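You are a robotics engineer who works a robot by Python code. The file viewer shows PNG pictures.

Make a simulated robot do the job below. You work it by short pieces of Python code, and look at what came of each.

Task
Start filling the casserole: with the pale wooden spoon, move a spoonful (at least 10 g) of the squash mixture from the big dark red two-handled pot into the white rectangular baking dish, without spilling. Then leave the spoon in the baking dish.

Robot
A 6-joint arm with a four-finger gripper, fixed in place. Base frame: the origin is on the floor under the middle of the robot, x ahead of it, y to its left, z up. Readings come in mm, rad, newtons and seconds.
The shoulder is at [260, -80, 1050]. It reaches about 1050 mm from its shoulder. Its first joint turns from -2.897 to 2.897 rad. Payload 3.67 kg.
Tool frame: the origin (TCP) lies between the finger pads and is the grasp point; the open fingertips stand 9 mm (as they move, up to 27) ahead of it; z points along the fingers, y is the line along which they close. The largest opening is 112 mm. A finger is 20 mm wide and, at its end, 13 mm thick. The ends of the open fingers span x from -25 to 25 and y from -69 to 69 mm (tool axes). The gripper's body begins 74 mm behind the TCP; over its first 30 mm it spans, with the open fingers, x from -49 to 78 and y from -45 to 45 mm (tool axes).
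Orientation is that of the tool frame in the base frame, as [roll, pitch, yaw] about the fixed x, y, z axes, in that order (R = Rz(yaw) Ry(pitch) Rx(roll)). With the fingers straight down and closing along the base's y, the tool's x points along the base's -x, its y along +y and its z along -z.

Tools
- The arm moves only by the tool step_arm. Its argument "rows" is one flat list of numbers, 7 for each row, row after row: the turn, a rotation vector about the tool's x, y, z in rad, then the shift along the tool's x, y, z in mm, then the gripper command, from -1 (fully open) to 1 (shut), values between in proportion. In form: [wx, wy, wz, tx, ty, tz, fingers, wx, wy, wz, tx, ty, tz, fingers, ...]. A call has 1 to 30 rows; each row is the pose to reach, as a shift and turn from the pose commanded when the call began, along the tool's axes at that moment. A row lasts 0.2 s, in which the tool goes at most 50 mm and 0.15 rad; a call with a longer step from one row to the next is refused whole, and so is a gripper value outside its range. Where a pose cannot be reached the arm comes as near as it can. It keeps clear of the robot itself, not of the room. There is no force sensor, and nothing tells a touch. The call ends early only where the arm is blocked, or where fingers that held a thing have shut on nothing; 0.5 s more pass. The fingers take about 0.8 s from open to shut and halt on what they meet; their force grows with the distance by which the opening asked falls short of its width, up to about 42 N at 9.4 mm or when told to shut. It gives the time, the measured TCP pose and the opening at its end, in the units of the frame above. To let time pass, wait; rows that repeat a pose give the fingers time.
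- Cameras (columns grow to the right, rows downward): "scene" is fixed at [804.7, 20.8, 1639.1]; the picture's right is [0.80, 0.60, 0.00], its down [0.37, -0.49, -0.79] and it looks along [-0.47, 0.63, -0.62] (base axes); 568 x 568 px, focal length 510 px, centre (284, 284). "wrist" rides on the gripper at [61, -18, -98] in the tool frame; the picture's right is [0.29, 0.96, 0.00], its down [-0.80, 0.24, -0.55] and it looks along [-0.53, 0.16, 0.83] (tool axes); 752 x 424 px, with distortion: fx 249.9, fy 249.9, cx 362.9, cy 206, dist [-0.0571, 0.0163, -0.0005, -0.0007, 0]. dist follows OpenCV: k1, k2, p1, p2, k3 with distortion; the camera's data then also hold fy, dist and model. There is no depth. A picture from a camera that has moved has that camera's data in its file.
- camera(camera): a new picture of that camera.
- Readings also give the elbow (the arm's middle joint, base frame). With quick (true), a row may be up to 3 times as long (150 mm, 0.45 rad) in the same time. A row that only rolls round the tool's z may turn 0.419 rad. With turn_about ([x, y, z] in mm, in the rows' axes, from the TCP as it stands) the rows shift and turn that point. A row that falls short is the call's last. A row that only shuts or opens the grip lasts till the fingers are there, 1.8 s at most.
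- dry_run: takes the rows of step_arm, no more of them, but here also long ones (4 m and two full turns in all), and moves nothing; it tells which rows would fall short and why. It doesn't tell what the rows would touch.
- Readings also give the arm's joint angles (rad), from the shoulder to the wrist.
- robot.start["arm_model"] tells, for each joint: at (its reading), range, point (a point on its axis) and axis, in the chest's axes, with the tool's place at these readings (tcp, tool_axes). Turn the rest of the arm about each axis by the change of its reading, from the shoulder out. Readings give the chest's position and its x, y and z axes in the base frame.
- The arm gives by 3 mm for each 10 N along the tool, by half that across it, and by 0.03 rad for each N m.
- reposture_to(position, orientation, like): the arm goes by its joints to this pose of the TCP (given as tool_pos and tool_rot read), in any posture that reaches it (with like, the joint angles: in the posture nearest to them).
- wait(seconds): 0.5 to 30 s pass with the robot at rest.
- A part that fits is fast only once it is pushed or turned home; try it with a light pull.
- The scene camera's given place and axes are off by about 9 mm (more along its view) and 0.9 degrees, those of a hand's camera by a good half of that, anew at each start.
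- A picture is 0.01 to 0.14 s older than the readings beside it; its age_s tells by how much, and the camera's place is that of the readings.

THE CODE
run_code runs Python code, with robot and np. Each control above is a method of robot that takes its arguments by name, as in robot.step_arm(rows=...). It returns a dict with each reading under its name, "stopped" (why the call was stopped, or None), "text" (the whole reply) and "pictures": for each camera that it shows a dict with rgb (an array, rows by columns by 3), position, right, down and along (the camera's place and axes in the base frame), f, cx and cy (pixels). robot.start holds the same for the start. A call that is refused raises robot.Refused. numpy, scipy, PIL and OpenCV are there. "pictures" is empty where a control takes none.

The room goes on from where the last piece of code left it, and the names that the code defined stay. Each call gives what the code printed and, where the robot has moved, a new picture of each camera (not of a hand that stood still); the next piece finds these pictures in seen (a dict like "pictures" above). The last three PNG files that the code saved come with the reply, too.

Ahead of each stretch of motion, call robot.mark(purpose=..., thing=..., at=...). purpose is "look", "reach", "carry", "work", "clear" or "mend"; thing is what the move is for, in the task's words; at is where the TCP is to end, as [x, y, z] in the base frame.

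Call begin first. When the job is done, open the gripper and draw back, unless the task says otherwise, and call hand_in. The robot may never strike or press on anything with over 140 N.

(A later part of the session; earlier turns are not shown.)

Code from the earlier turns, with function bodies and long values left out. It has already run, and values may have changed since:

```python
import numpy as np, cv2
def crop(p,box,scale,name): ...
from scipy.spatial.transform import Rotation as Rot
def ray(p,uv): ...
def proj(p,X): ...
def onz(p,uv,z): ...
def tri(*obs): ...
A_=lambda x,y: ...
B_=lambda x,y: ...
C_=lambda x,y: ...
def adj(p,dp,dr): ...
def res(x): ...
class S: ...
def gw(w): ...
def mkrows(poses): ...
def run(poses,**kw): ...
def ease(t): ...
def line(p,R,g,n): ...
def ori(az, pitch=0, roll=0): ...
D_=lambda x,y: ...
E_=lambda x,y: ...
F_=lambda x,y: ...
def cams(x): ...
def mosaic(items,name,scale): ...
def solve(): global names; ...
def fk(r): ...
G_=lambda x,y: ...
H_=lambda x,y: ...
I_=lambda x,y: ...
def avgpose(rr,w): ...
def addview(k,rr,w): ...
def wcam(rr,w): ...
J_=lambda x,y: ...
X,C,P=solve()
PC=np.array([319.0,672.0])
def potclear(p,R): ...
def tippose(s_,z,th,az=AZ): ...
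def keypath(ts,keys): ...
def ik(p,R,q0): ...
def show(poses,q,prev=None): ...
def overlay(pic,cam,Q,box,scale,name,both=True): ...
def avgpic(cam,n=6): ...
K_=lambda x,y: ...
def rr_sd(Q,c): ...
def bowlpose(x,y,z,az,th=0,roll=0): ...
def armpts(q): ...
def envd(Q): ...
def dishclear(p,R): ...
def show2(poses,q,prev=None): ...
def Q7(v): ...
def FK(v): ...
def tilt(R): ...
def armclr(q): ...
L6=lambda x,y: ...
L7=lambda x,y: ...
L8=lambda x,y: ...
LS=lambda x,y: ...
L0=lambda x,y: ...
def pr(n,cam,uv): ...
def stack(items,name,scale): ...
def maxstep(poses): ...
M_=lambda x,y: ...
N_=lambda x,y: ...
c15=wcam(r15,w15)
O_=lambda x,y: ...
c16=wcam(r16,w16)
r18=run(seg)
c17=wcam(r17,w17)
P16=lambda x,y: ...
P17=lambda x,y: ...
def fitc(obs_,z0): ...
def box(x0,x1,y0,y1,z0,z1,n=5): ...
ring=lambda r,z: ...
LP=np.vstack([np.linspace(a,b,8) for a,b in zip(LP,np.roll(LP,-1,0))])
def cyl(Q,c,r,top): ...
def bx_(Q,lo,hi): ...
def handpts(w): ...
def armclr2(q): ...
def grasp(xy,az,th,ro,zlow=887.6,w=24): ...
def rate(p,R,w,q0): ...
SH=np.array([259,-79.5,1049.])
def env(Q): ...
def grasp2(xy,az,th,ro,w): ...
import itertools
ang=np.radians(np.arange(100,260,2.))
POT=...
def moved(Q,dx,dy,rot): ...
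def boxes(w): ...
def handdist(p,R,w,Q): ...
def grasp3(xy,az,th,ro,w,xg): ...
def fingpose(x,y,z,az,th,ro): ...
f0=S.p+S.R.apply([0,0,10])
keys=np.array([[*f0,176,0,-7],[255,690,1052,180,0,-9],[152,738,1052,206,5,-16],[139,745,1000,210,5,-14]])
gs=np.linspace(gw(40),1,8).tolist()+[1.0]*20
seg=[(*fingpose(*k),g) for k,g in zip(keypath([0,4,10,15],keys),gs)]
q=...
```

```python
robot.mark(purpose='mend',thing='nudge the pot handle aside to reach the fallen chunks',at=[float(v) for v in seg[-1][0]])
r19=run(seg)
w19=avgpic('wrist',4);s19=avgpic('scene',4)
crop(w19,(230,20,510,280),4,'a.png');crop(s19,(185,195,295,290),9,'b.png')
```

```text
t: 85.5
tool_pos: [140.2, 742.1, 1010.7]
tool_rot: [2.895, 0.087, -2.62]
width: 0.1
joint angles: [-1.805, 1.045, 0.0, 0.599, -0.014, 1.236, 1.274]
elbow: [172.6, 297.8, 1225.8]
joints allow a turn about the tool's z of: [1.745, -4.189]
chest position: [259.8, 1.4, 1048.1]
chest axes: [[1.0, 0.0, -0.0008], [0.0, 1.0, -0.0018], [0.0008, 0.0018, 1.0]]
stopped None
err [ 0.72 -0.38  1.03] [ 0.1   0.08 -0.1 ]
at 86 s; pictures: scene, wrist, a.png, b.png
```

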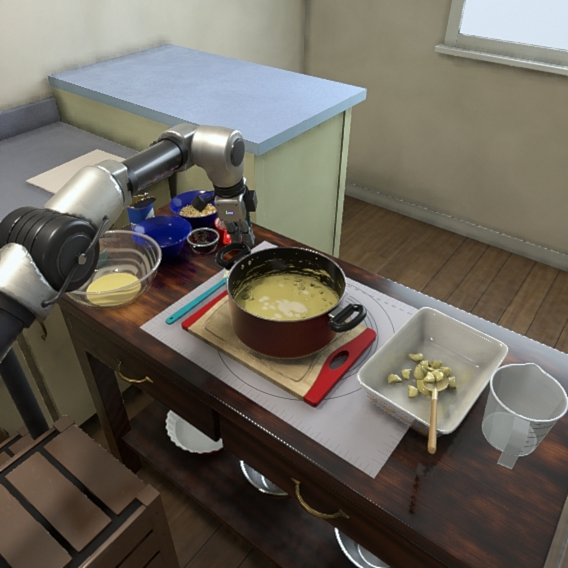

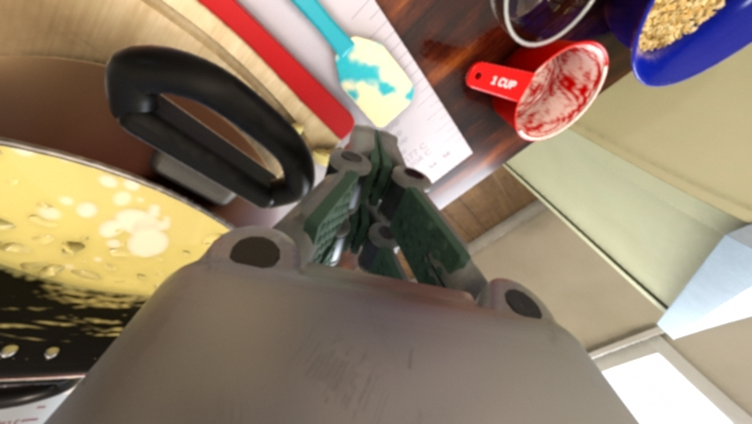

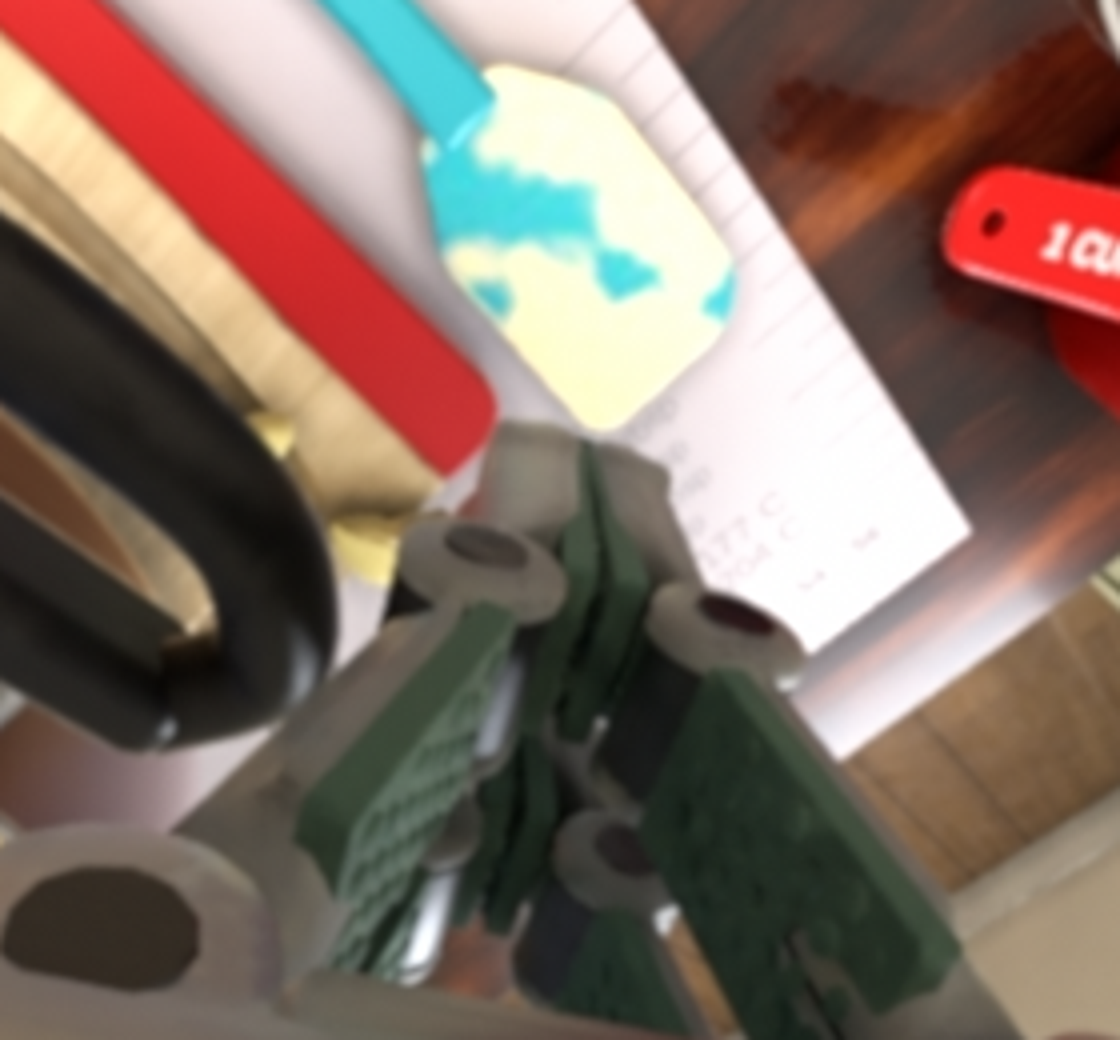

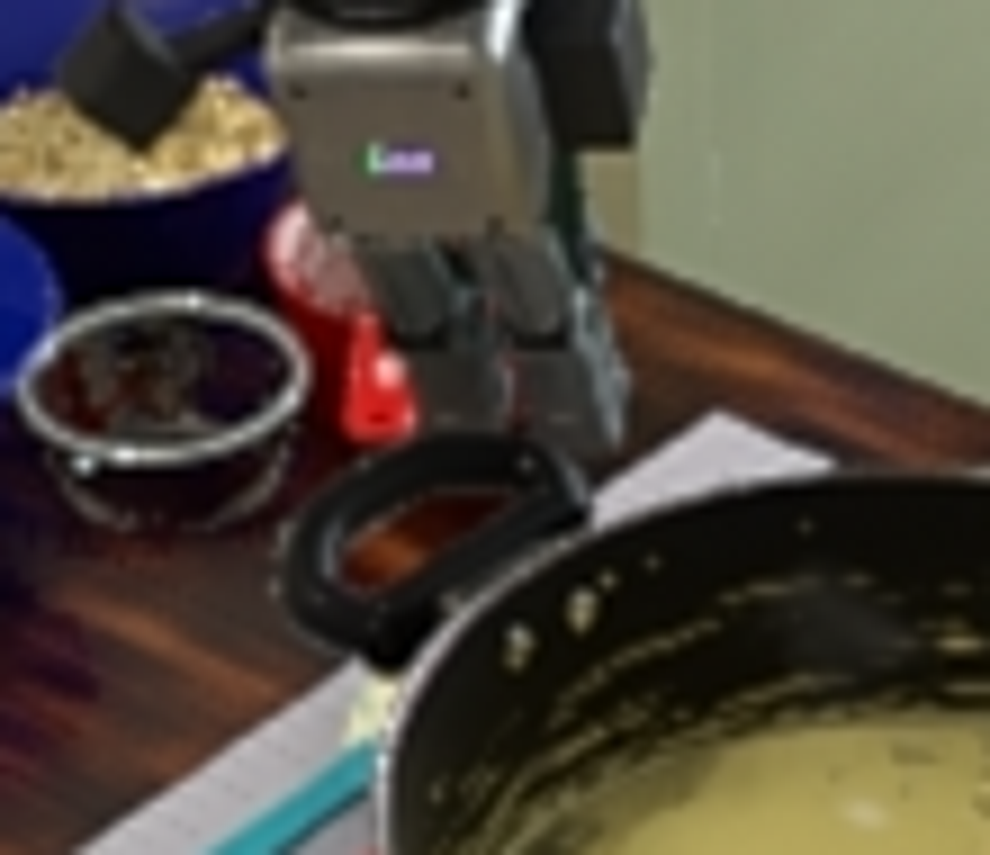

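```python
p_,R_=fingpose(143,726,999,210,5,-13)
robot.mark(purpose='mend',thing='nudge the pot handle aside to reach the fallen chunks',at=[float(v) for v in p_])
r20=run(line(p_,R_,1.0,5))
w20=avgpic('wrist',4);s20=avgpic('scene',4)
stack([(s19,(170,225,390,345)),(s20,(170,225,390,345))],'a.png',5)
d=np.abs(s20['rgb']-s19['rgb']).max(2);crop({'rgb':np.clip(d*3,0,255)},(160,215,400,415),4,'b.png')
```

```text
t: 87.2
tool_pos: [142.2, 725.1, 1011.6]
tool_rot: [2.913, 0.092, -2.616]
width: 0.1
joint angles: [-1.808, 0.97, 0.0, 0.747, -0.023, 1.176, 1.279]
elbow: [171.0, 281.3, 1258.0]
joints allow a turn about the tool's z of: [1.745, -4.189]
chest position: [259.7, 1.5, 1048.1]
chest axes: [[1.0, 0.0, -0.0008], [0.0, 1.0, -0.0019], [0.0008, 0.0019, 1.0]]
stopped None
err [-1.19  1.47  2.89] [ 0.22 -0.19  0.12]
at 87 s; pictures: scene, wrist, a.png, b.png
```

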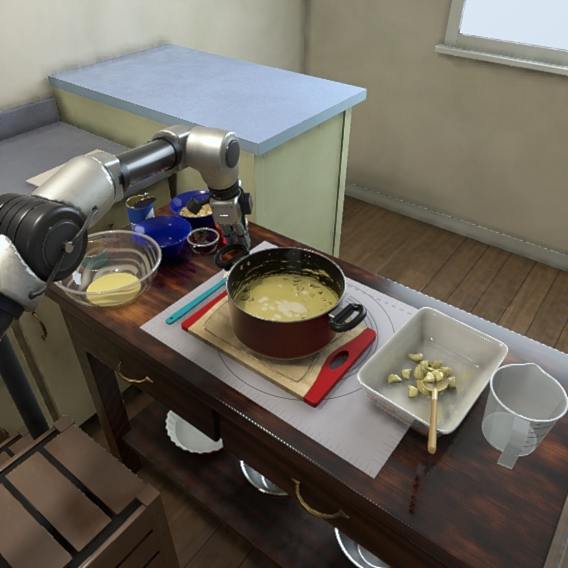

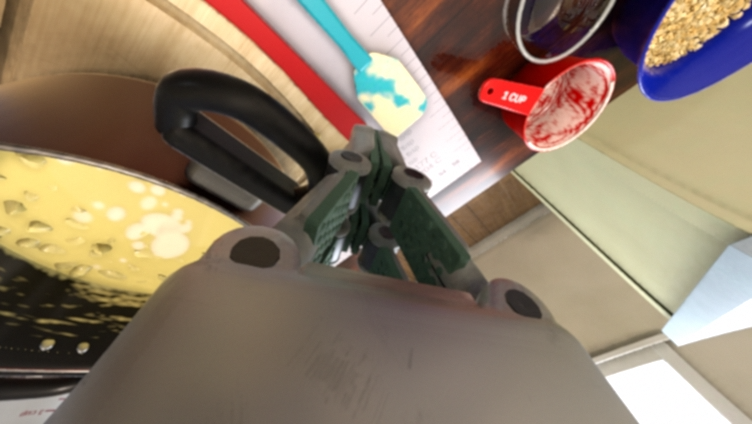

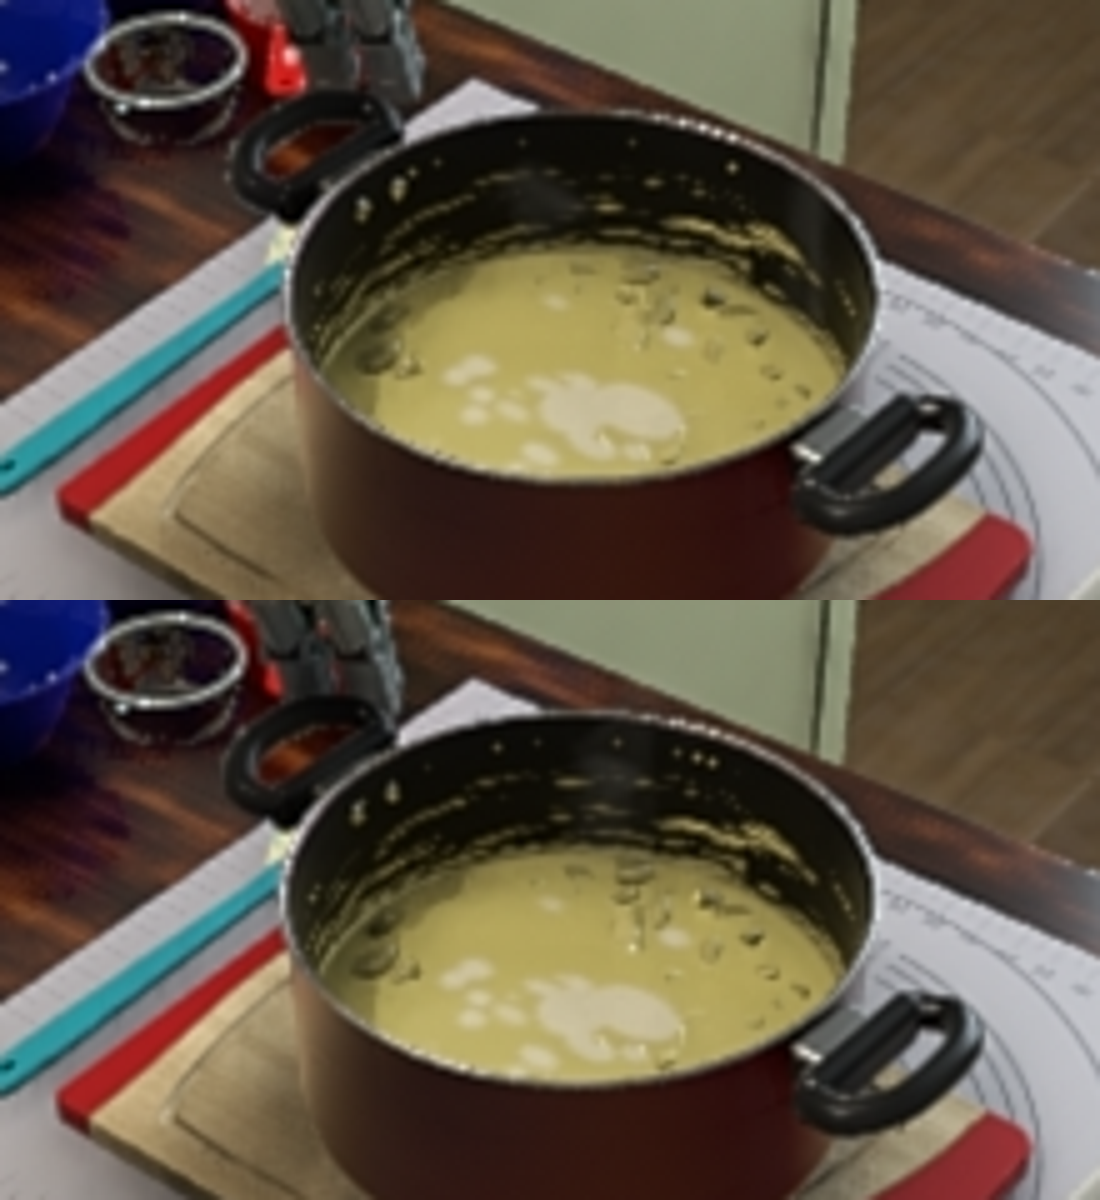

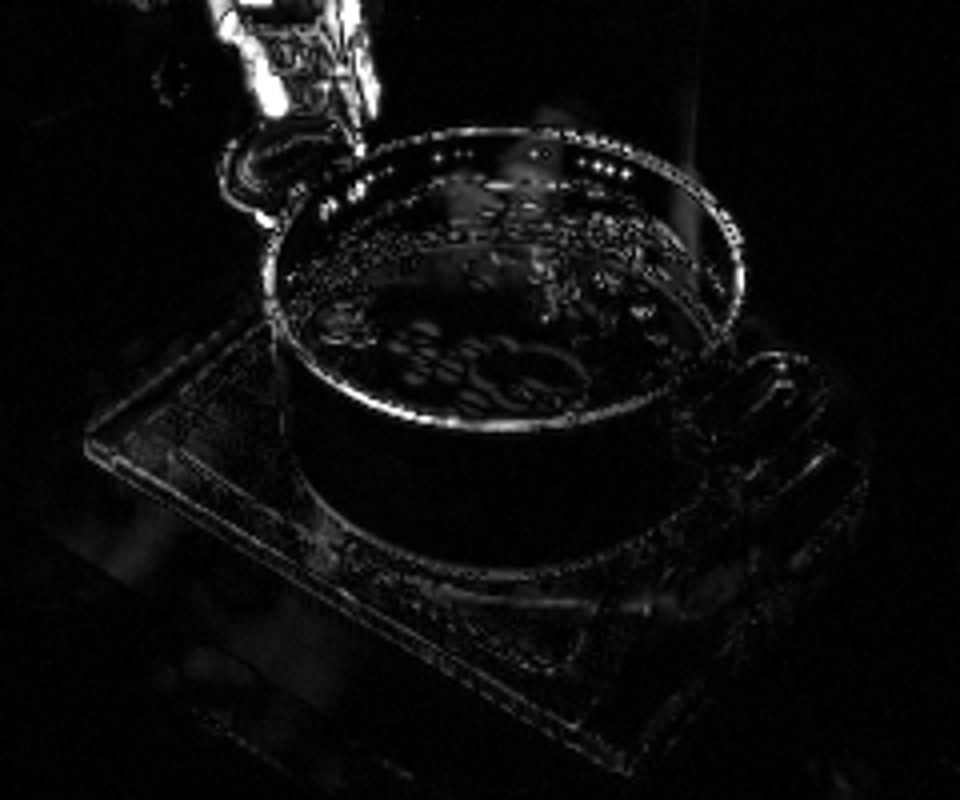

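```python
p_,R_=fingpose(151,681,999,212,5,-9)
robot.mark(purpose='mend',thing='nudge the pot handle aside to reach the fallen chunks',at=[float(v) for v in p_])
r21=run(line(p_,R_,1.0,9))
w21=avgpic('wrist',4);s21=avgpic('scene',4)
stack([(s19,(170,225,390,415)),(s21,(170,225,390,415))],'a.png',4)
d=np.abs(s21['rgb']-s19['rgb']).max(2);crop({'rgb':np.clip(d*3,0,255)},(130,215,400,415),4,'b.png')
```

```text
t: 89.5
tool_pos: [150.6, 678.4, 1012.0]
tool_rot: [2.984, 0.091, -2.586]
width: 0.1
joint angles: [-1.819, 0.85, 0.0, 0.976, -0.044, 1.138, 1.271]
elbow: [175.3, 254.8, 1297.2]
joints allow a turn about the tool's z of: [1.745, -4.189]
chest position: [259.6, 1.2, 1048.2]
chest axes: [[1.0, 0.0, -0.0007], [0.0, 1.0, -0.0016], [0.0007, 0.0016, 1.0]]
stopped None
err [-0.5  -0.82  3.16] [ 0.14 -0.17 -0.16]
at 90 s; pictures: scene, wrist, a.png, b.png
```

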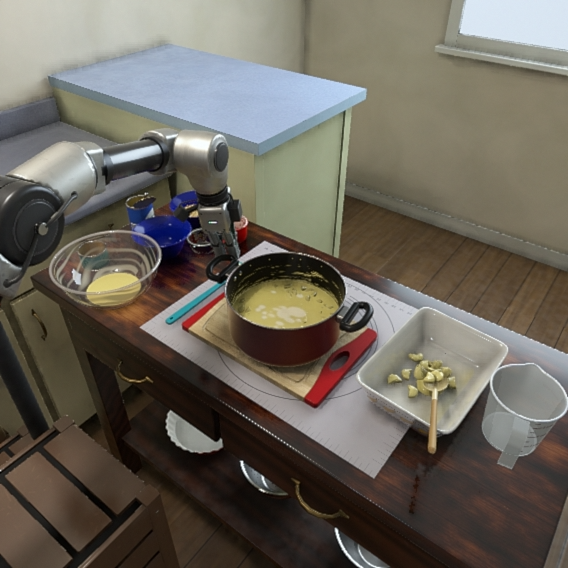

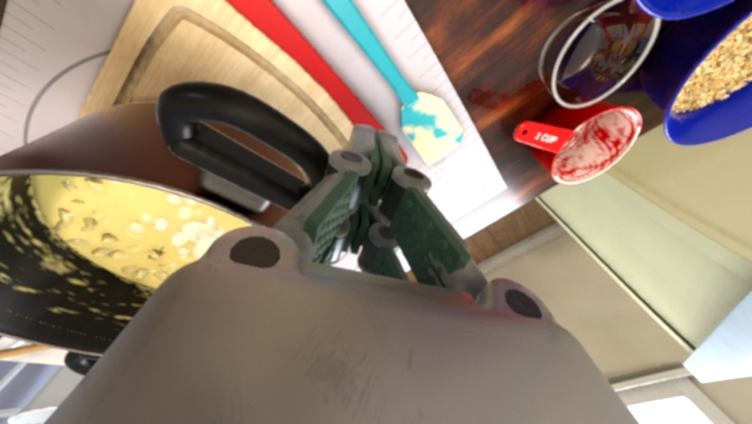

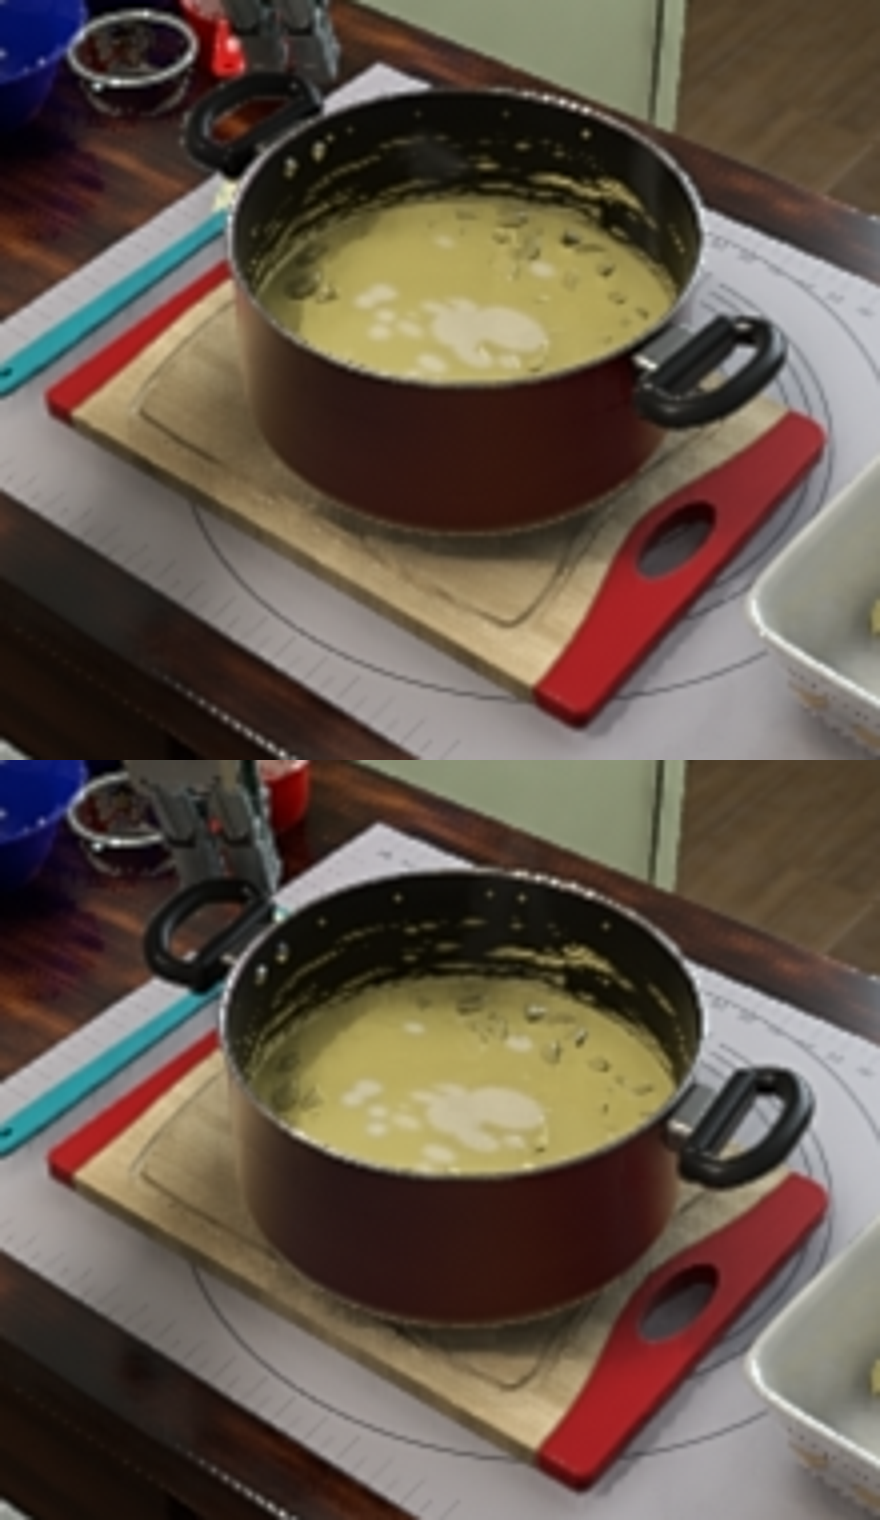

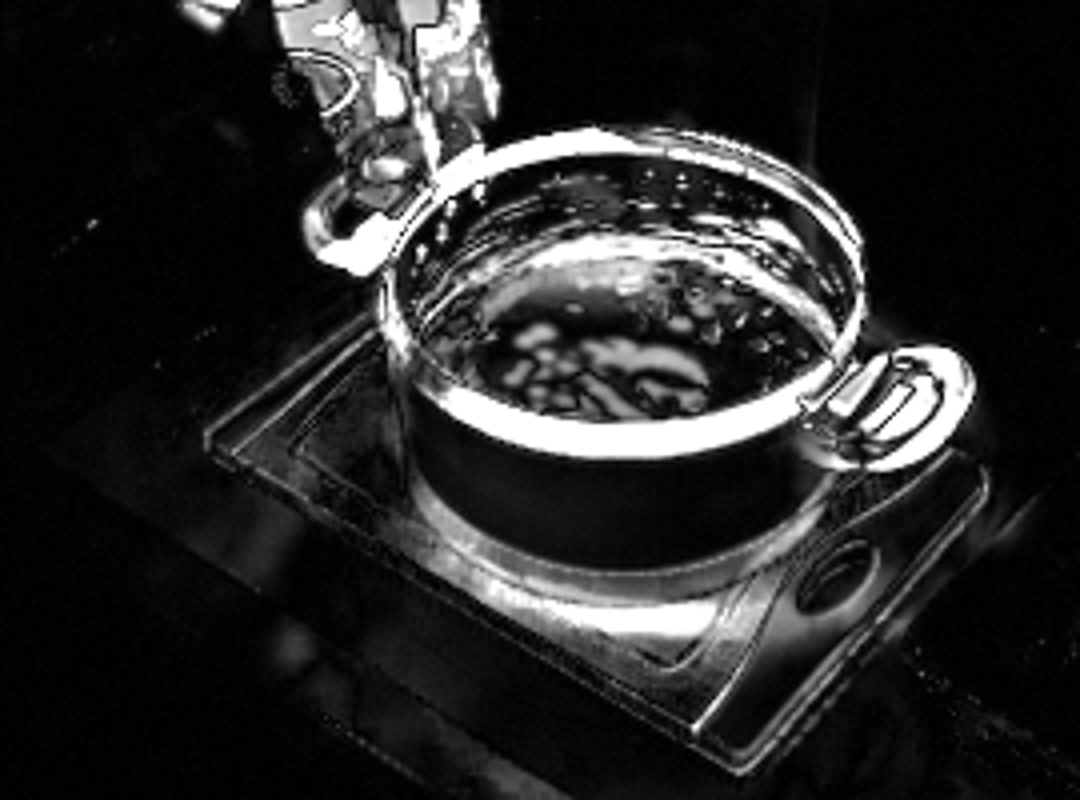

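```python
from scipy.ndimage import map_coordinates, gaussian_filter
a_=np.radians(np.arange(0,360,3.))
rimp=lambda r_:np.c_[PC[0]+r_*np.cos(a_),PC[1]+r_*np.sin(a_),0*a_+1005.6]
LPn=moved(LP,0,0,180)
def samp(img,Q):
    uv=proj(C['s'],Q);return map_coordinates(img,[uv[:,1],uv[:,0]],order=1)
def potpose(pic,x0):
    g=gaussian_filter(np.asarray(pic['rgb'],float)[...,2],0.6);gm=gaussian_filter(np.asarray(pic['rgb'],float).max(2),0.8)
    best=max((np.minimum(samp(g,moved(rimp(119.9),dx,dy,0))-np.maximum(samp(g,moved(rimp(115),dx,dy,0)),0),60).sum()+np.clip(samp(g,moved(rimp(119.9),dx,dy,0))-samp(g,moved(rimp(125),dx,dy,0)),-10,60).sum(),dx,dy) for dx in np.arange(x0[0]-8,x0[0]+8,.5) for dy in np.arange(x0[1]-8,x0[1]+8,.5))
    rot=min((np.minimum(samp(gm,moved(np.vstack([LP,LPn]),best[1],best[2],r_)),110).sum(),r_) for r_ in np.arange(x0[2]-8,x0[2]+8,.25))[1]
    return float(best[1]),float(best[2]),float(rot)
print(potpose(s19,(0,0,0)));st=potpose(s21,(9,-16,12));print(st)
def search(st,xy,w,wc,n=5,azs=range(140,260,10)):
    Pm,Lm=moved(POT,*st),moved(LP,*st);out=[]
    for az,th,ro,xg in itertools.product(azs,(-6,0,6,12,18,24,30,36),(-15,-10,-5,0,5,10),(20,-20)):
        if xg*th<-130: continue
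        p,R=grasp3(xy,az,th,ro,w,xg);wr=p+R.apply([0,0,-236.5])
        if np.linalg.norm(wr-SH)>801: continue
        hi=max((p+R.apply([xg+4*np.sign(th or xg),y_,26.7]))[2] for y_ in(-wc/2,wc/2))-886.4
        if hi>7.5: continue
        a,b=handdist(p,R,w,Pm),handdist(p,R,w,Lm)-8.5
        out.append((round(min(a,b),1),az,th,ro,xg,round(a),round(b),round(hi,1)))
    out.sort(key=lambda a:-a[0]);return [tuple(map(float,a)) for a in out[:n]]
for k in(1,1.4,1.7):
    st_=tuple(k*np.array(st));print(np.round(st_),'A',search(st_,(185,733),30,17,4),'\n   A az<=205',search(st_,(185,733),30,17,3,(190,195,200,205)),'\n   B',search(st_,(179,771),34,19,3))
```

```text
(-0.5, 0.0, -3.5)
(11.0, -17.0, 10.5)
[ 11. -17.  10.] A [(4.8, 220.0, 36.0, 10.0, 20.0, 9.0, 5.0, 5.7), (3.6, 210.0, 36.0, 5.0, 20.0, 6.0, 4.0, 3.7), (0.4, 200.0, 36.0, 0.0, 20.0, 2.0, 0.0, 1.6), (0.0, 150.0, -6.0, 0.0, 20.0, 0.0, 1.0, 5.3)] 
   A az<=205 [(0.4, 200.0, 36.0, 0.0, 20.0, 2.0, 0.0, 1.6), (0.0, 200.0, 30.0, 0.0, 20.0, 0.0, 0.0, 1.5), (-2.4, 205.0, 24.0, 0.0, 20.0, 1.0, -2.0, 1.4)] 
   B [(18.8, 210.0, 36.0, -5.0, 20.0, 28.0, 19.0, 3.9), (18.7, 210.0, 30.0, -5.0, 20.0, 25.0, 19.0, 4.0), (18.5, 200.0, 36.0, -10.0, 20.0, 24.0, 19.0, 6.2)]
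[ 15. -24.  15.] A [(17.0, 150.0, 0.0, -10.0, -20.0, 20.0, 17.0, 6.1), (16.9, 220.0, 36.0, 10.0, 20.0, 17.0, 23.0, 5.7), (14.5, 230.0, 24.0, 10.0, 20.0, 21.0, 15.0, 6.1), (13.2, 220.0, 24.0, 5.0, 20.0, 13.0, 13.0, 3.8)] 
   A az<=205 [(9.7, 205.0, 36.0, 0.0, 20.0, 10.0, 16.0, 1.6), (8.8, 190.0, 0.0, -5.0, -20.0, 9.0, 14.0, 3.6), (8.7, 205.0, 30.0, 0.0, 20.0, 9.0, 16.0, 1.5)] 
   B [(35.7, 220.0, 30.0, 0.0, 20.0, 36.0, 36.0, 1.5), (35.0, 210.0, 36.0, -5.0, 20.0, 35.0, 37.0, 3.9), (34.5, 220.0, 36.0, 0.0, 20.0, 39.0, 34.0, 1.6)]
[ 19. -29.  18.] A [(26.3, 230.0, 24.0, 10.0, 20.0, 26.0, 28.0, 6.1), (25.7, 150.0, 0.0, -10.0, -20.0, 26.0, 30.0, 6.1), (25.0, 230.0, 30.0, 10.0, 20.0, 27.0, 25.0, 5.9), (23.6, 230.0, 36.0, 10.0, 20.0, 28.0, 24.0, 5.7)] 
   A az<=205 [(15.3, 205.0, 36.0, 0.0, 20.0, 15.0, 29.0, 1.6), (14.9, 205.0, 36.0, -5.0, 20.0, 15.0, 19.0, 3.7), (14.3, 205.0, 30.0, 0.0, 20.0, 14.0, 29.0, 1.5)] 
   B [(45.7, 230.0, 36.0, 5.0, 20.0, 49.0, 46.0, 3.9), (44.6, 220.0, 36.0, 0.0, 20.0, 45.0, 48.0, 1.6), (41.8, 240.0, 36.0, 10.0, 20.0, 52.0, 42.0, 6.2)]
at 90 s; pictures: none, as the robot has not moved
```

```python
keys=np.array([[151,681,999,212,5,-9],[156,657,999,213,5,-8]])
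seg=[(*fingpose(*k),1.0) for k in keypath([0,6],keys)]
keys=np.array([[156,657,999,213,5,-8],[146,695,997,208,10,-9],[148,720,965,202,16,-6]])
seg+=[(*fingpose(*k),g) for k,g in zip(keypath([0,4,9],keys),[1,1,gw(12),gw(22)]+[gw(34)]*5)]
q=r21['joint angles'];st_=(15,-24,16)
for p,R,g in seg[6:]:
    q,c=ik(p,R,q);w_=(1-g)*56;print(p.round(),q,'%.1f'%c,round(handdist(p,R,w_,moved(POT,*st_))),round(handdist(p,R,w_,moved(LP,*st_))-8.5))
t_=robot.dry_run(rows=mkrows(seg))['text'];print(t_);assert t_.startswith('every')
robot.mark(purpose='mend',thing='nudge the pot handle aside and reach for the fallen chunk',at=[float(v) for v in seg[-1][0]])
r22=run(seg)
w22=avgpic('wrist',4);s22=avgpic('scene',4)
crop(w22,(270,40,490,240),5,'a.png');crop(s22,(170,195,390,415),4.5,'b.png')
print(potpose(s22,(16,-25,17)))
```

```text
[ 154.  660. 1009.] [-1.82  0.8   0.    1.08 -0.05  1.09  1.27] 0.0 27 -1
[ 151.  671. 1008.] [-1.83  0.83  0.    1.04 -0.08  1.1   1.31] 0.0 31 7
[ 147.  683. 1008.] [-1.84  0.86  0.    1.   -0.12  1.1   1.36] 0.0 33 11
[ 145.  693. 1007.] [-1.85  0.88  0.    0.95 -0.15  1.12  1.4 ] 0.0 33 14
[ 145.  700. 1003.] [-1.86  0.91  0.    0.92 -0.18  1.13  1.44] 0.0 30 12
[145. 706. 995.] [-1.86  0.95  0.    0.88 -0.22  1.15  1.48] 0.0 31 16
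[146. 712. 985.] [-1.87  0.99  0.    0.83 -0.26  1.18  1.52] 0.0 33 19
[146. 716. 978.] [-1.87  1.02  0.    0.79 -0.28  1.21  1.55] 0.0 35 21
[146. 718. 975.] [-1.88  1.04  0.    0.77 -0.29  1.22  1.56] 0.0 37 22
would fall short: row 9, 10, 11, 12, 13, 14, 15 (row 9: the arm would meet the robot's body; short by 8.0 mm and 0.017 rad; another posture of the arm reaches the last pose)
Traceback (most recent call last):
  File "code58", line 9, in <module>
    t_=robot.dry_run(rows=mkrows(seg))['text'];print(t_);assert t_.startswith('every')
                                                                ~~~~~~~~~~~~~^^^^^^^^^
AssertionError
at 92 s; pictures: scene, wrist
```

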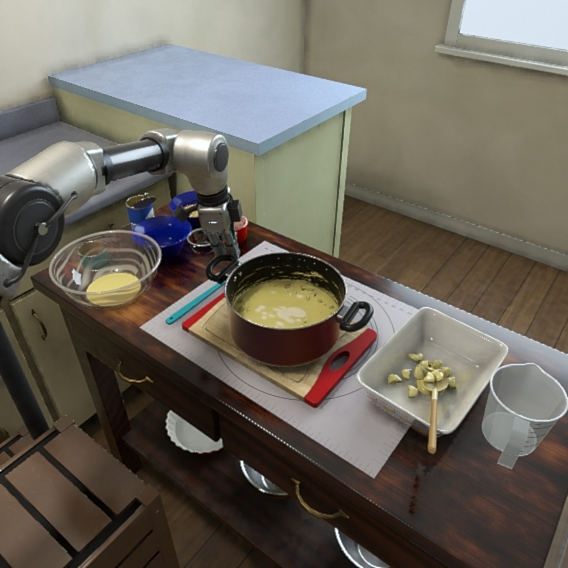

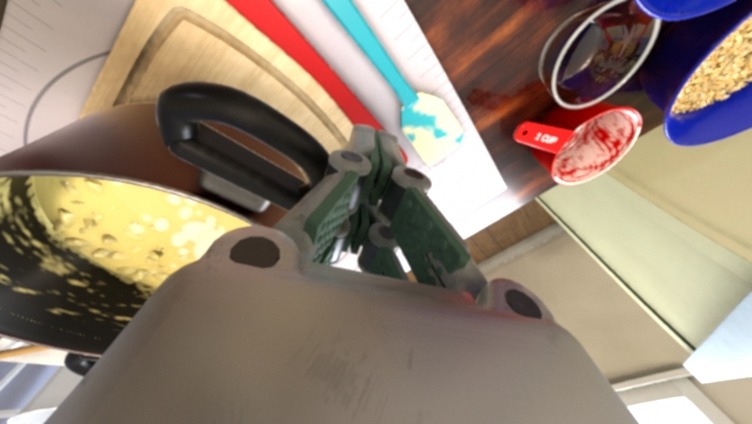

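```python
def dry(poses): return robot.dry_run(rows=mkrows(poses))['text']
for q2 in(0.8,0.9,1.0,1.1,1.2,1.3):
    lo,hi=-1.95,-1.6
    for _ in range(6):
        m=(lo+hi)/2;p,R=FK([m,q2,0.75,-0.05,2.15-q2,1.4])
        if dry([(p,R,0)]).startswith('every'): hi=m
        else: lo=m
    print(q2,round(hi,3),FK([hi,q2,0.75,-0.05,2.15-q2,1.4])[0])
```

```text
0.8 -1.824 [ 147.72  680.48 1138.35]
0.9 -1.852 [ 118.85  704.1  1066.15]
1.0 -1.895 [ 77.65 716.74 991.5 ]
1.1 -1.939 [ 37.7  720.15 915.14]
1.2 -1.945 [ 30.66 723.89 837.83]
1.3 -1.945 [ 30.72 721.62 760.33]
at 95 s; pictures: scene, wrist
```

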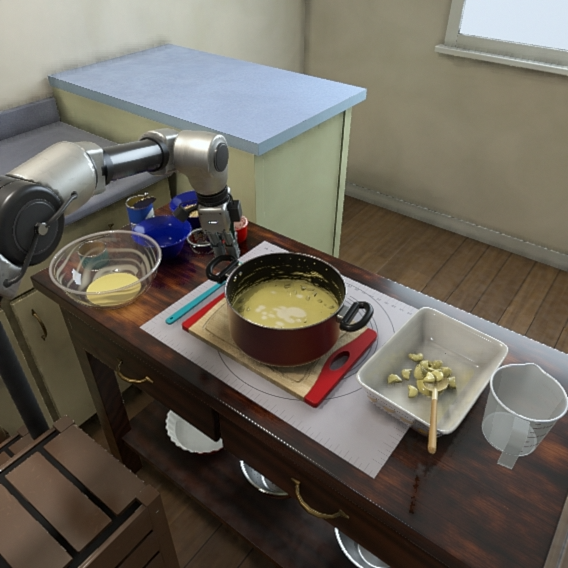

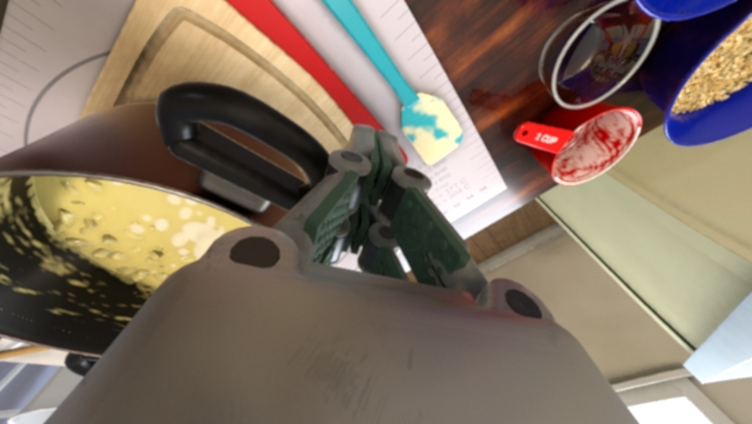

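```python
q1lim=lambda q2:np.interp(q2,[.6,.8,.9,1.0,1.1,1.3],[-1.81,-1.824,-1.852,-1.895,-1.939,-1.96])
keys=np.array([[151,681,999,212,5,-9],[156,657,999,212,1,-7]])
seg=[(*fingpose(*k),1.0) for k in keypath([0,6],keys)]
keys=np.array([[156,657,999,212,1,-7],[148,695,997,208,3,-7],[148,720,965,202,14,-5]])
seg+=[(*fingpose(*k),g) for k,g in zip(keypath([0,4,9],keys),[1,1,gw(12),gw(22)]+[gw(34)]*5)]
def chk(seg,q,st_):
    for p,R,g in seg:
        q,c=ik(p,R,q);w_=(1-g)*56;print(p.round(),q,'%.1f'%c,'body %.3f'%(q[0]-q1lim(q[1])),'pot',round(handdist(p,R,w_,moved(POT,*st_))),'hdl',round(handdist(p,R,w_,moved(LP,*st_))-8.5),'oth',round(env(p+R.apply(handpts(w_)))['oth'].min()),'arm',round(armclr2(q)),'low %.1f'%(p+R.apply(handpts(w_)))[:,2].min())
    t_=dry(seg);print(t_,maxstep(seg));return t_.startswith('every')
assert chk(seg,r21['joint angles'],(15,-24,16))
robot.mark(purpose='mend',thing='nudge the pot handle aside and reach for the fallen chunk',at=[float(v) for v in seg[-1][0]])
r22=run(seg)
w22=avgpic('wrist',4);s22=avgpic('scene',4)
crop(w22,(270,40,490,240),5,'a.png');crop(s22,(170,195,390,415),4.5,'b.png')
print(potpose(s22,(16,-25,17)))
```

```text
[ 151.  677. 1009.] [-1.81  0.85  0.    0.98 -0.03  1.14  1.26] 0.0 body 0.024 pot 31 hdl 11 oth 94 arm 170 low 978.5
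[ 152.  673. 1009.] [-1.81  0.85  0.    0.99 -0.02  1.14  1.25] 0.0 body 0.026 pot 29 hdl 8 oth 94 arm 171 low 978.9
[ 154.  668. 1009.] [-1.81  0.84  0.    1.   -0.01  1.15  1.25] 0.0 body 0.028 pot 28 hdl 5 oth 95 arm 172 low 979.4
[ 155.  662. 1009.] [-1.8   0.83  0.    1.01  0.01  1.16  1.24] 0.0 body 0.030 pot 26 hdl 0 oth 95 arm 173 low 979.9
[ 156.  658. 1009.] [-1.8   0.83  0.    1.02  0.02  1.17  1.23] 0.0 body 0.032 pot 25 hdl -4 oth 96 arm 173 low 980.3
[ 156.  656. 1009.] [-1.8   0.82  0.    1.02  0.02  1.18  1.23] 0.0 body 0.033 pot 24 hdl -6 oth 96 arm 174 low 980.4
[ 155.  661. 1009.] [-1.8   0.84  0.    0.99  0.02  1.19  1.24] 0.0 body 0.035 pot 25 hdl -2 oth 96 arm 173 low 980.2
[ 152.  671. 1008.] [-1.8   0.87  0.    0.93  0.01  1.21  1.27] 0.0 body 0.042 pot 29 hdl 7 oth 95 arm 171 low 979.6
[ 150.  684. 1008.] [-1.81  0.92  0.    0.85 -0.01  1.25  1.3 ] 0.0 body 0.052 pot 29 hdl 11 oth 93 arm 170 low 978.0
[ 148.  694. 1007.] [-1.81  0.95  0.    0.79 -0.02  1.27  1.32] 0.0 body 0.064 pot 29 hdl 14 oth 91 arm 168 low 976.2
[ 148.  700. 1003.] [-1.82  0.98  0.    0.76 -0.06  1.28  1.36] 0.0 body 0.066 pot 26 hdl 12 oth 87 arm 164 low 971.0
[147. 707. 995.] [-1.83  1.    0.    0.74 -0.11  1.27  1.41] 0.0 body 0.063 pot 28 hdl 16 oth 78 arm 156 low 962.1
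[147. 713. 986.] [-1.85  1.03  0.    0.72 -0.18  1.27  1.47] 0.0 body 0.060 pot 31 hdl 20 oth 68 arm 146 low 952.0
[146. 717. 978.] [-1.86  1.06  0.    0.7  -0.23  1.27  1.51] 0.0 body 0.058 pot 35 hdl 21 oth 60 arm 138 low 943.7
[146. 718. 975.] [-1.87  1.07  0.    0.7  -0.25  1.28  1.53] 0.0 body 0.058 pot 36 hdl 22 oth 56 arm 135 low 940.3
every row is in reach (np.float64(12.925450403547526), 0.06125782561067781)
t: 101.2
tool_pos: [145.3, 717.9, 976.4]
tool_rot: [3.055, 0.245, -2.754]
width: 33.8
joint angles: [-1.866, 1.058, 0.0, 0.705, -0.246, 1.274, 1.529]
elbow: [145.0, 292.1, 1222.2]
joints allow a turn about the tool's z of: [1.396, -4.538]
chest position: [259.8, 1.4, 1048.1]
chest axes: [[1.0, 0.0, -0.0008], [0.0, 1.0, -0.0018], [0.0008, 0.0018, 1.0]]
stopped None
err [-0.79 -0.39  1.73] [-0.02 -0.05  0.2 ]
(14.0, -23.0, 15.75)
at 101 s; pictures: scene, wrist, a.png, b.png
```

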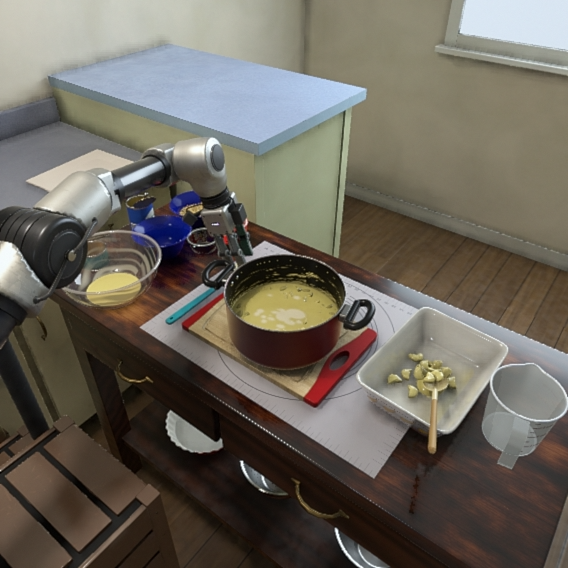

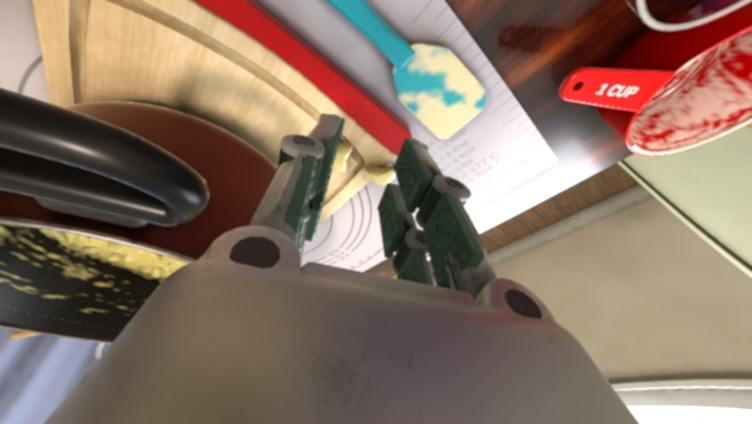

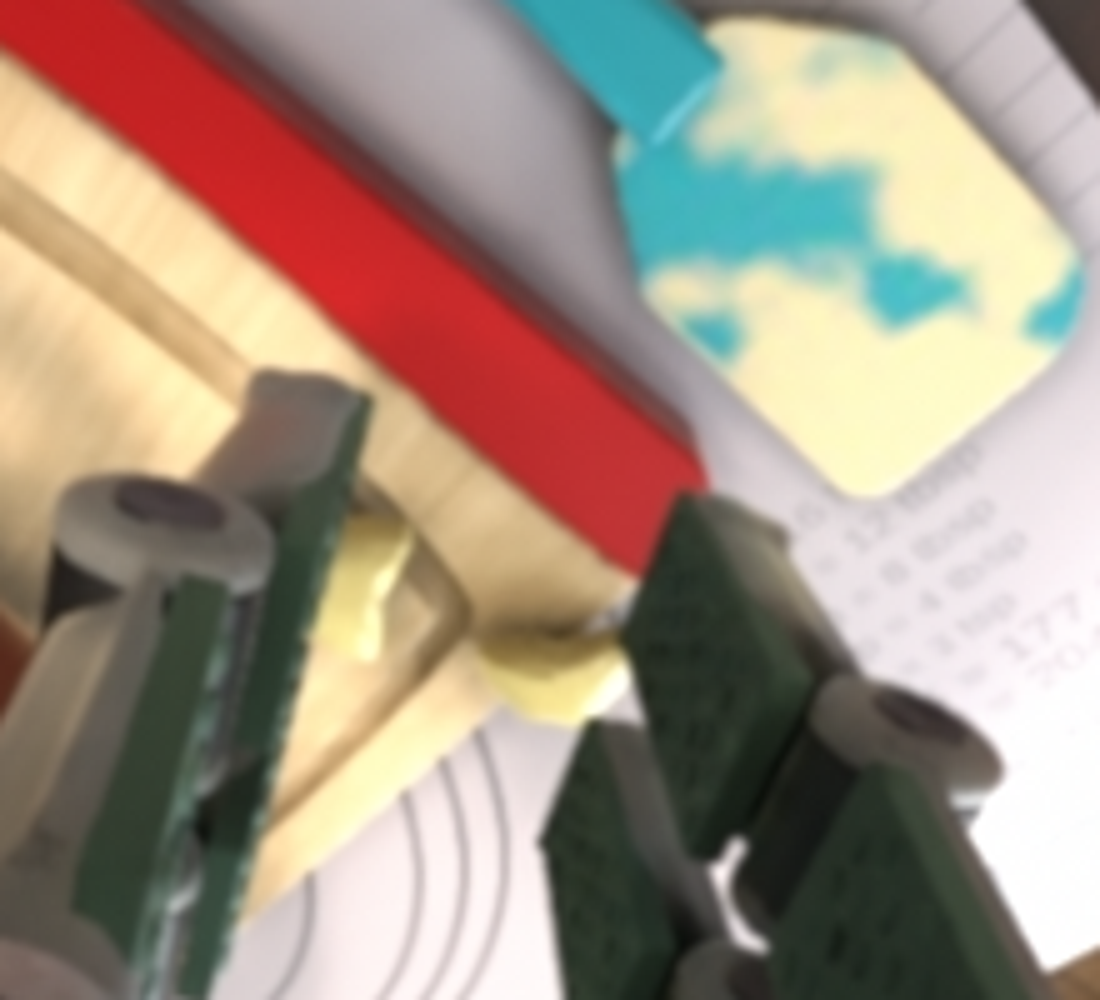

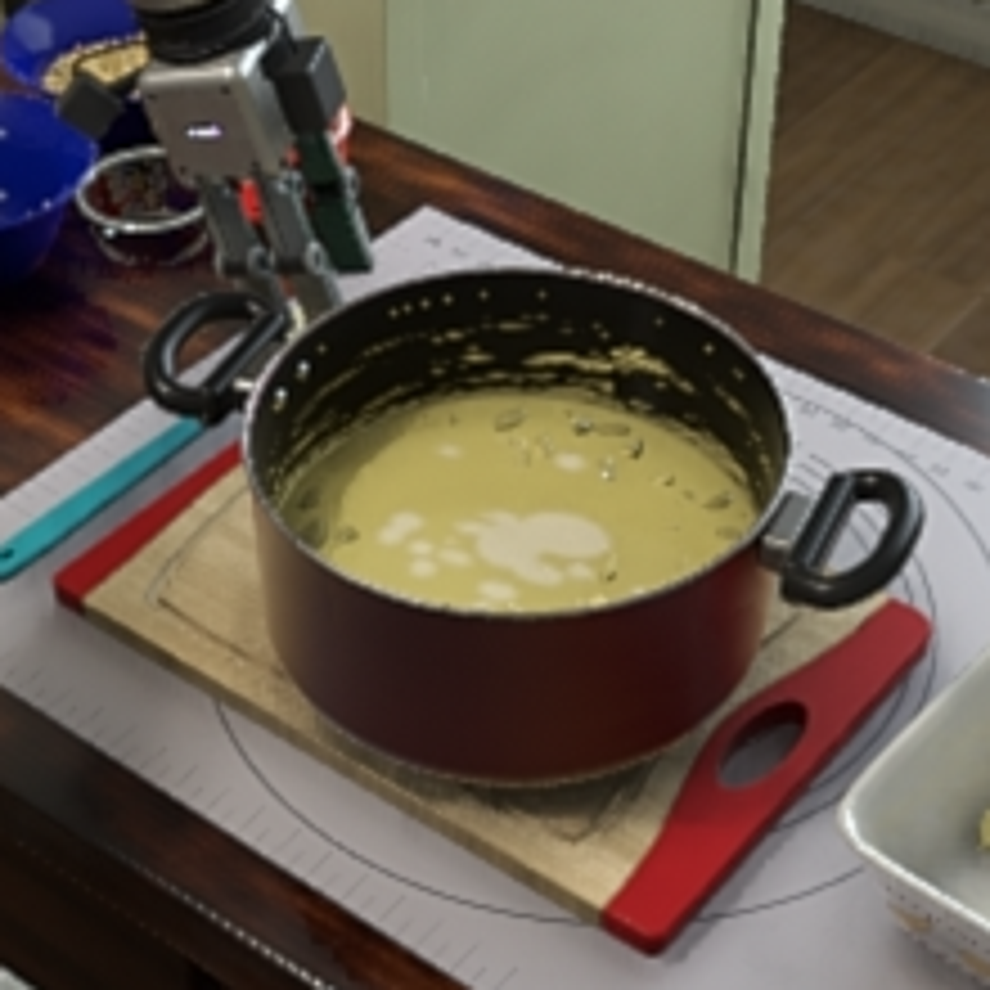

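```python
c22=wcam(r22,w22);c19=wcam(r19,w19);P22=lambda x,y:(270+x/5-.5,40+y/5-.5);P19=lambda x,y:(230+x/4-.5,20+y/4-.5)
print('red/wood corner',tri((c15,O_(722,186)),(c16,P16(797,264)),(c19,P19(449,479)),(c22,P22(641,580))))
print('spatula corner',tri((c16,P16(945,105)),(c19,P19(605,430)),(c22,P22(865,497))))
for z in(887,892,897):
    print(z,'A',[onz(c22,P22(*q),z)[:2].round().tolist() for q in((350,515),(395,520),(411,540),(380,600),(378,655),(355,660),(316,640))],'B',[onz(c22,P22(*q),z)[:2].round().tolist() for q in((480,655),(500,630),(560,640),(615,630),(628,675),(570,722),(525,715))])
print('A horn2',tri((c22,P22(372,660)),(c17,P17(688,230))),'horn1',tri((c22,P22(408,535)),(c16,P16(598,290))))
Q2=lambda x,y:(170+x/4.5-.5,195+y/4.5-.5)
a,b=onz(C['s'],Q2(213,352),1003),onz(C['s'],Q2(864,535),1003);a0,b0=onz(C['s'],A_(405,180),1003),onz(C['s'],A_(880,428),1003)
print(np.degrees(np.arctan2(*(b-a)[1::-1]))-np.degrees(np.arctan2(*(b0-a0)[1::-1])),(a+b-a0-b0)/2)
st=(14.3,-23,17.5)
overlay(w22,c22,np.vstack([moved(LP,*st),moved(rimp(119.9),*st)[20:65]]),(0,60,330,360),3,'a.png',False)
```

```text
red/wood corner (array([160.02, 771.84, 887.29]), [0.5, 0.3, 0.8, 0.6])
spatula corner (array([126.86, 795.26, 877.08]), [2.1, 1.9, 0.4])
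887 A [[182.0, 724.0], [178.0, 730.0], [180.0, 735.0], [194.0, 739.0], [204.0, 746.0], [208.0, 743.0], [208.0, 735.0]] B [[192.0, 761.0], [185.0, 760.0], [180.0, 770.0], [172.0, 776.0], [178.0, 786.0], [194.0, 786.0], [198.0, 778.0]]
892 A [[179.0, 722.0], [176.0, 728.0], [177.0, 733.0], [190.0, 736.0], [201.0, 744.0], [204.0, 741.0], [205.0, 733.0]] B [[189.0, 758.0], [182.0, 757.0], [177.0, 767.0], [169.0, 773.0], [175.0, 782.0], [191.0, 782.0], [195.0, 774.0]]
897 A [[176.0, 720.0], [173.0, 726.0], [174.0, 731.0], [187.0, 734.0], [197.0, 741.0], [200.0, 739.0], [201.0, 731.0]] B [[186.0, 755.0], [179.0, 754.0], [174.0, 764.0], [167.0, 770.0], [172.0, 779.0], [188.0, 779.0], [191.0, 771.0]]
A horn2 (array([200.01, 742.15, 895.04]), [0.2, 0.2]) horn1 (array([172.26, 730.96, 898.7 ]), [2.0, 2.0])
16.217098773538968 [ 16.88 -22.38   0.  ]
at 101 s; pictures: a.png
```

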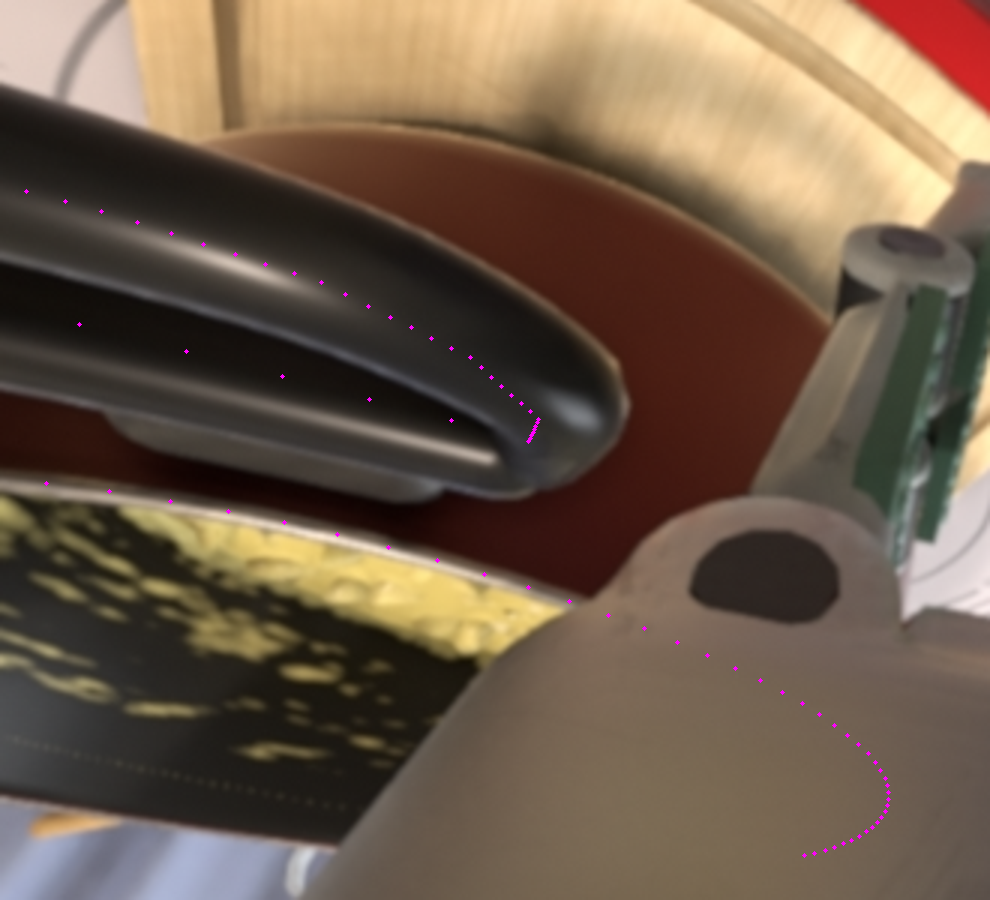

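```python
st=(14.5,-23,16.5);Pm,Lm=moved(POT,*st),moved(LP,*st)
for az in(200,207,214):
  for th,ro,xg in((3,-6,-16),(10,-3,18),(18,0,20),(26,0,20.5),(26,3,20.5)):
    p,R=grasp3((187,731),az,th,ro,28,xg);p[2]+=.6;q,c=ik(p,R,r22['joint angles'])
    print(az,th,ro,xg,p.round(),q,'%.1f'%c,round(q[0]-q1lim(q[1]),3),round(handdist(p,R,28,Pm),1),round(handdist(p,R,28,Lm)-8.5,1),round(armclr2(q)))
```

```text
200 3 -6 -16 [172. 723. 918.] [-1.78  1.13  0.    0.66 -0.04  1.24  1.44] 0.0 0.164 3.8 8.3 79
200 10 -3 18 [200. 735. 920.] [-1.78  1.21  0.    0.52 -0.17  1.34  1.46] 0.0 0.174 0.0 15.1 74
200 18 0 20 [198. 735. 921.] [-1.82  1.26  0.    0.45 -0.32  1.4   1.52] 0.0 0.138 0.6 19.7 72
200 26 0 20.5 [195. 734. 923.] [-1.86  1.21  0.    0.63 -0.47  1.31  1.63] 0.0 0.094 3.7 19.7 70
200 26 3 20.5 [195. 735. 924.] [-1.86  1.37  0.    0.28 -0.46  1.52  1.55] 0.6 0.103 3.4 25.4 74
207 3 -6 -16 [173. 721. 918.] [-1.77  1.12  0.    0.68 -0.02  1.22  1.31] 0.0 0.168 0.0 3.3 79
207 10 -3 18 [200. 736. 920.] [-1.77  1.19  0.    0.56 -0.16  1.3   1.33] 0.0 0.175 0.0 14.8 74
207 18 0 20 [198. 736. 921.] [-1.82  1.2   0.    0.59 -0.32  1.3   1.42] 0.0 0.133 2.2 14.8 70
207 26 0 20.5 [195. 735. 923.] [-1.85  1.14  0.    0.77 -0.48  1.19  1.55] 0.0 0.09 6.4 14.7 68
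207 26 3 20.5 [194. 736. 924.] [-1.86  1.22  0.    0.6  -0.47  1.32  1.52] 0.0 0.095 6.2 20.6 72
214 3 -6 -16 [174. 719. 918.] [-1.77  1.11  0.    0.7  -0.01  1.21  1.17] 0.0 0.172 0.0 -1.8 80
214 10 -3 18 [199. 738. 920.] [-1.77  1.18  0.    0.59 -0.15  1.26  1.21] 0.0 0.176 0.0 8.6 74
214 18 0 20 [197. 738. 921.] [-1.81  1.15  0.    0.68 -0.32  1.21  1.32] 0.0 0.131 1.4 11.1 69
214 26 0 20.5 [194. 736. 923.] [-1.85  1.09  0.    0.87 -0.49  1.09  1.47] 0.0 0.085 5.9 8.7 65
214 26 3 20.5 [193. 737. 924.] [-1.85  1.15  0.    0.75 -0.48  1.2   1.44] 0.0 0.089 8.4 14.8 69
at 101 s; pictures: none, as the robot has not moved
```

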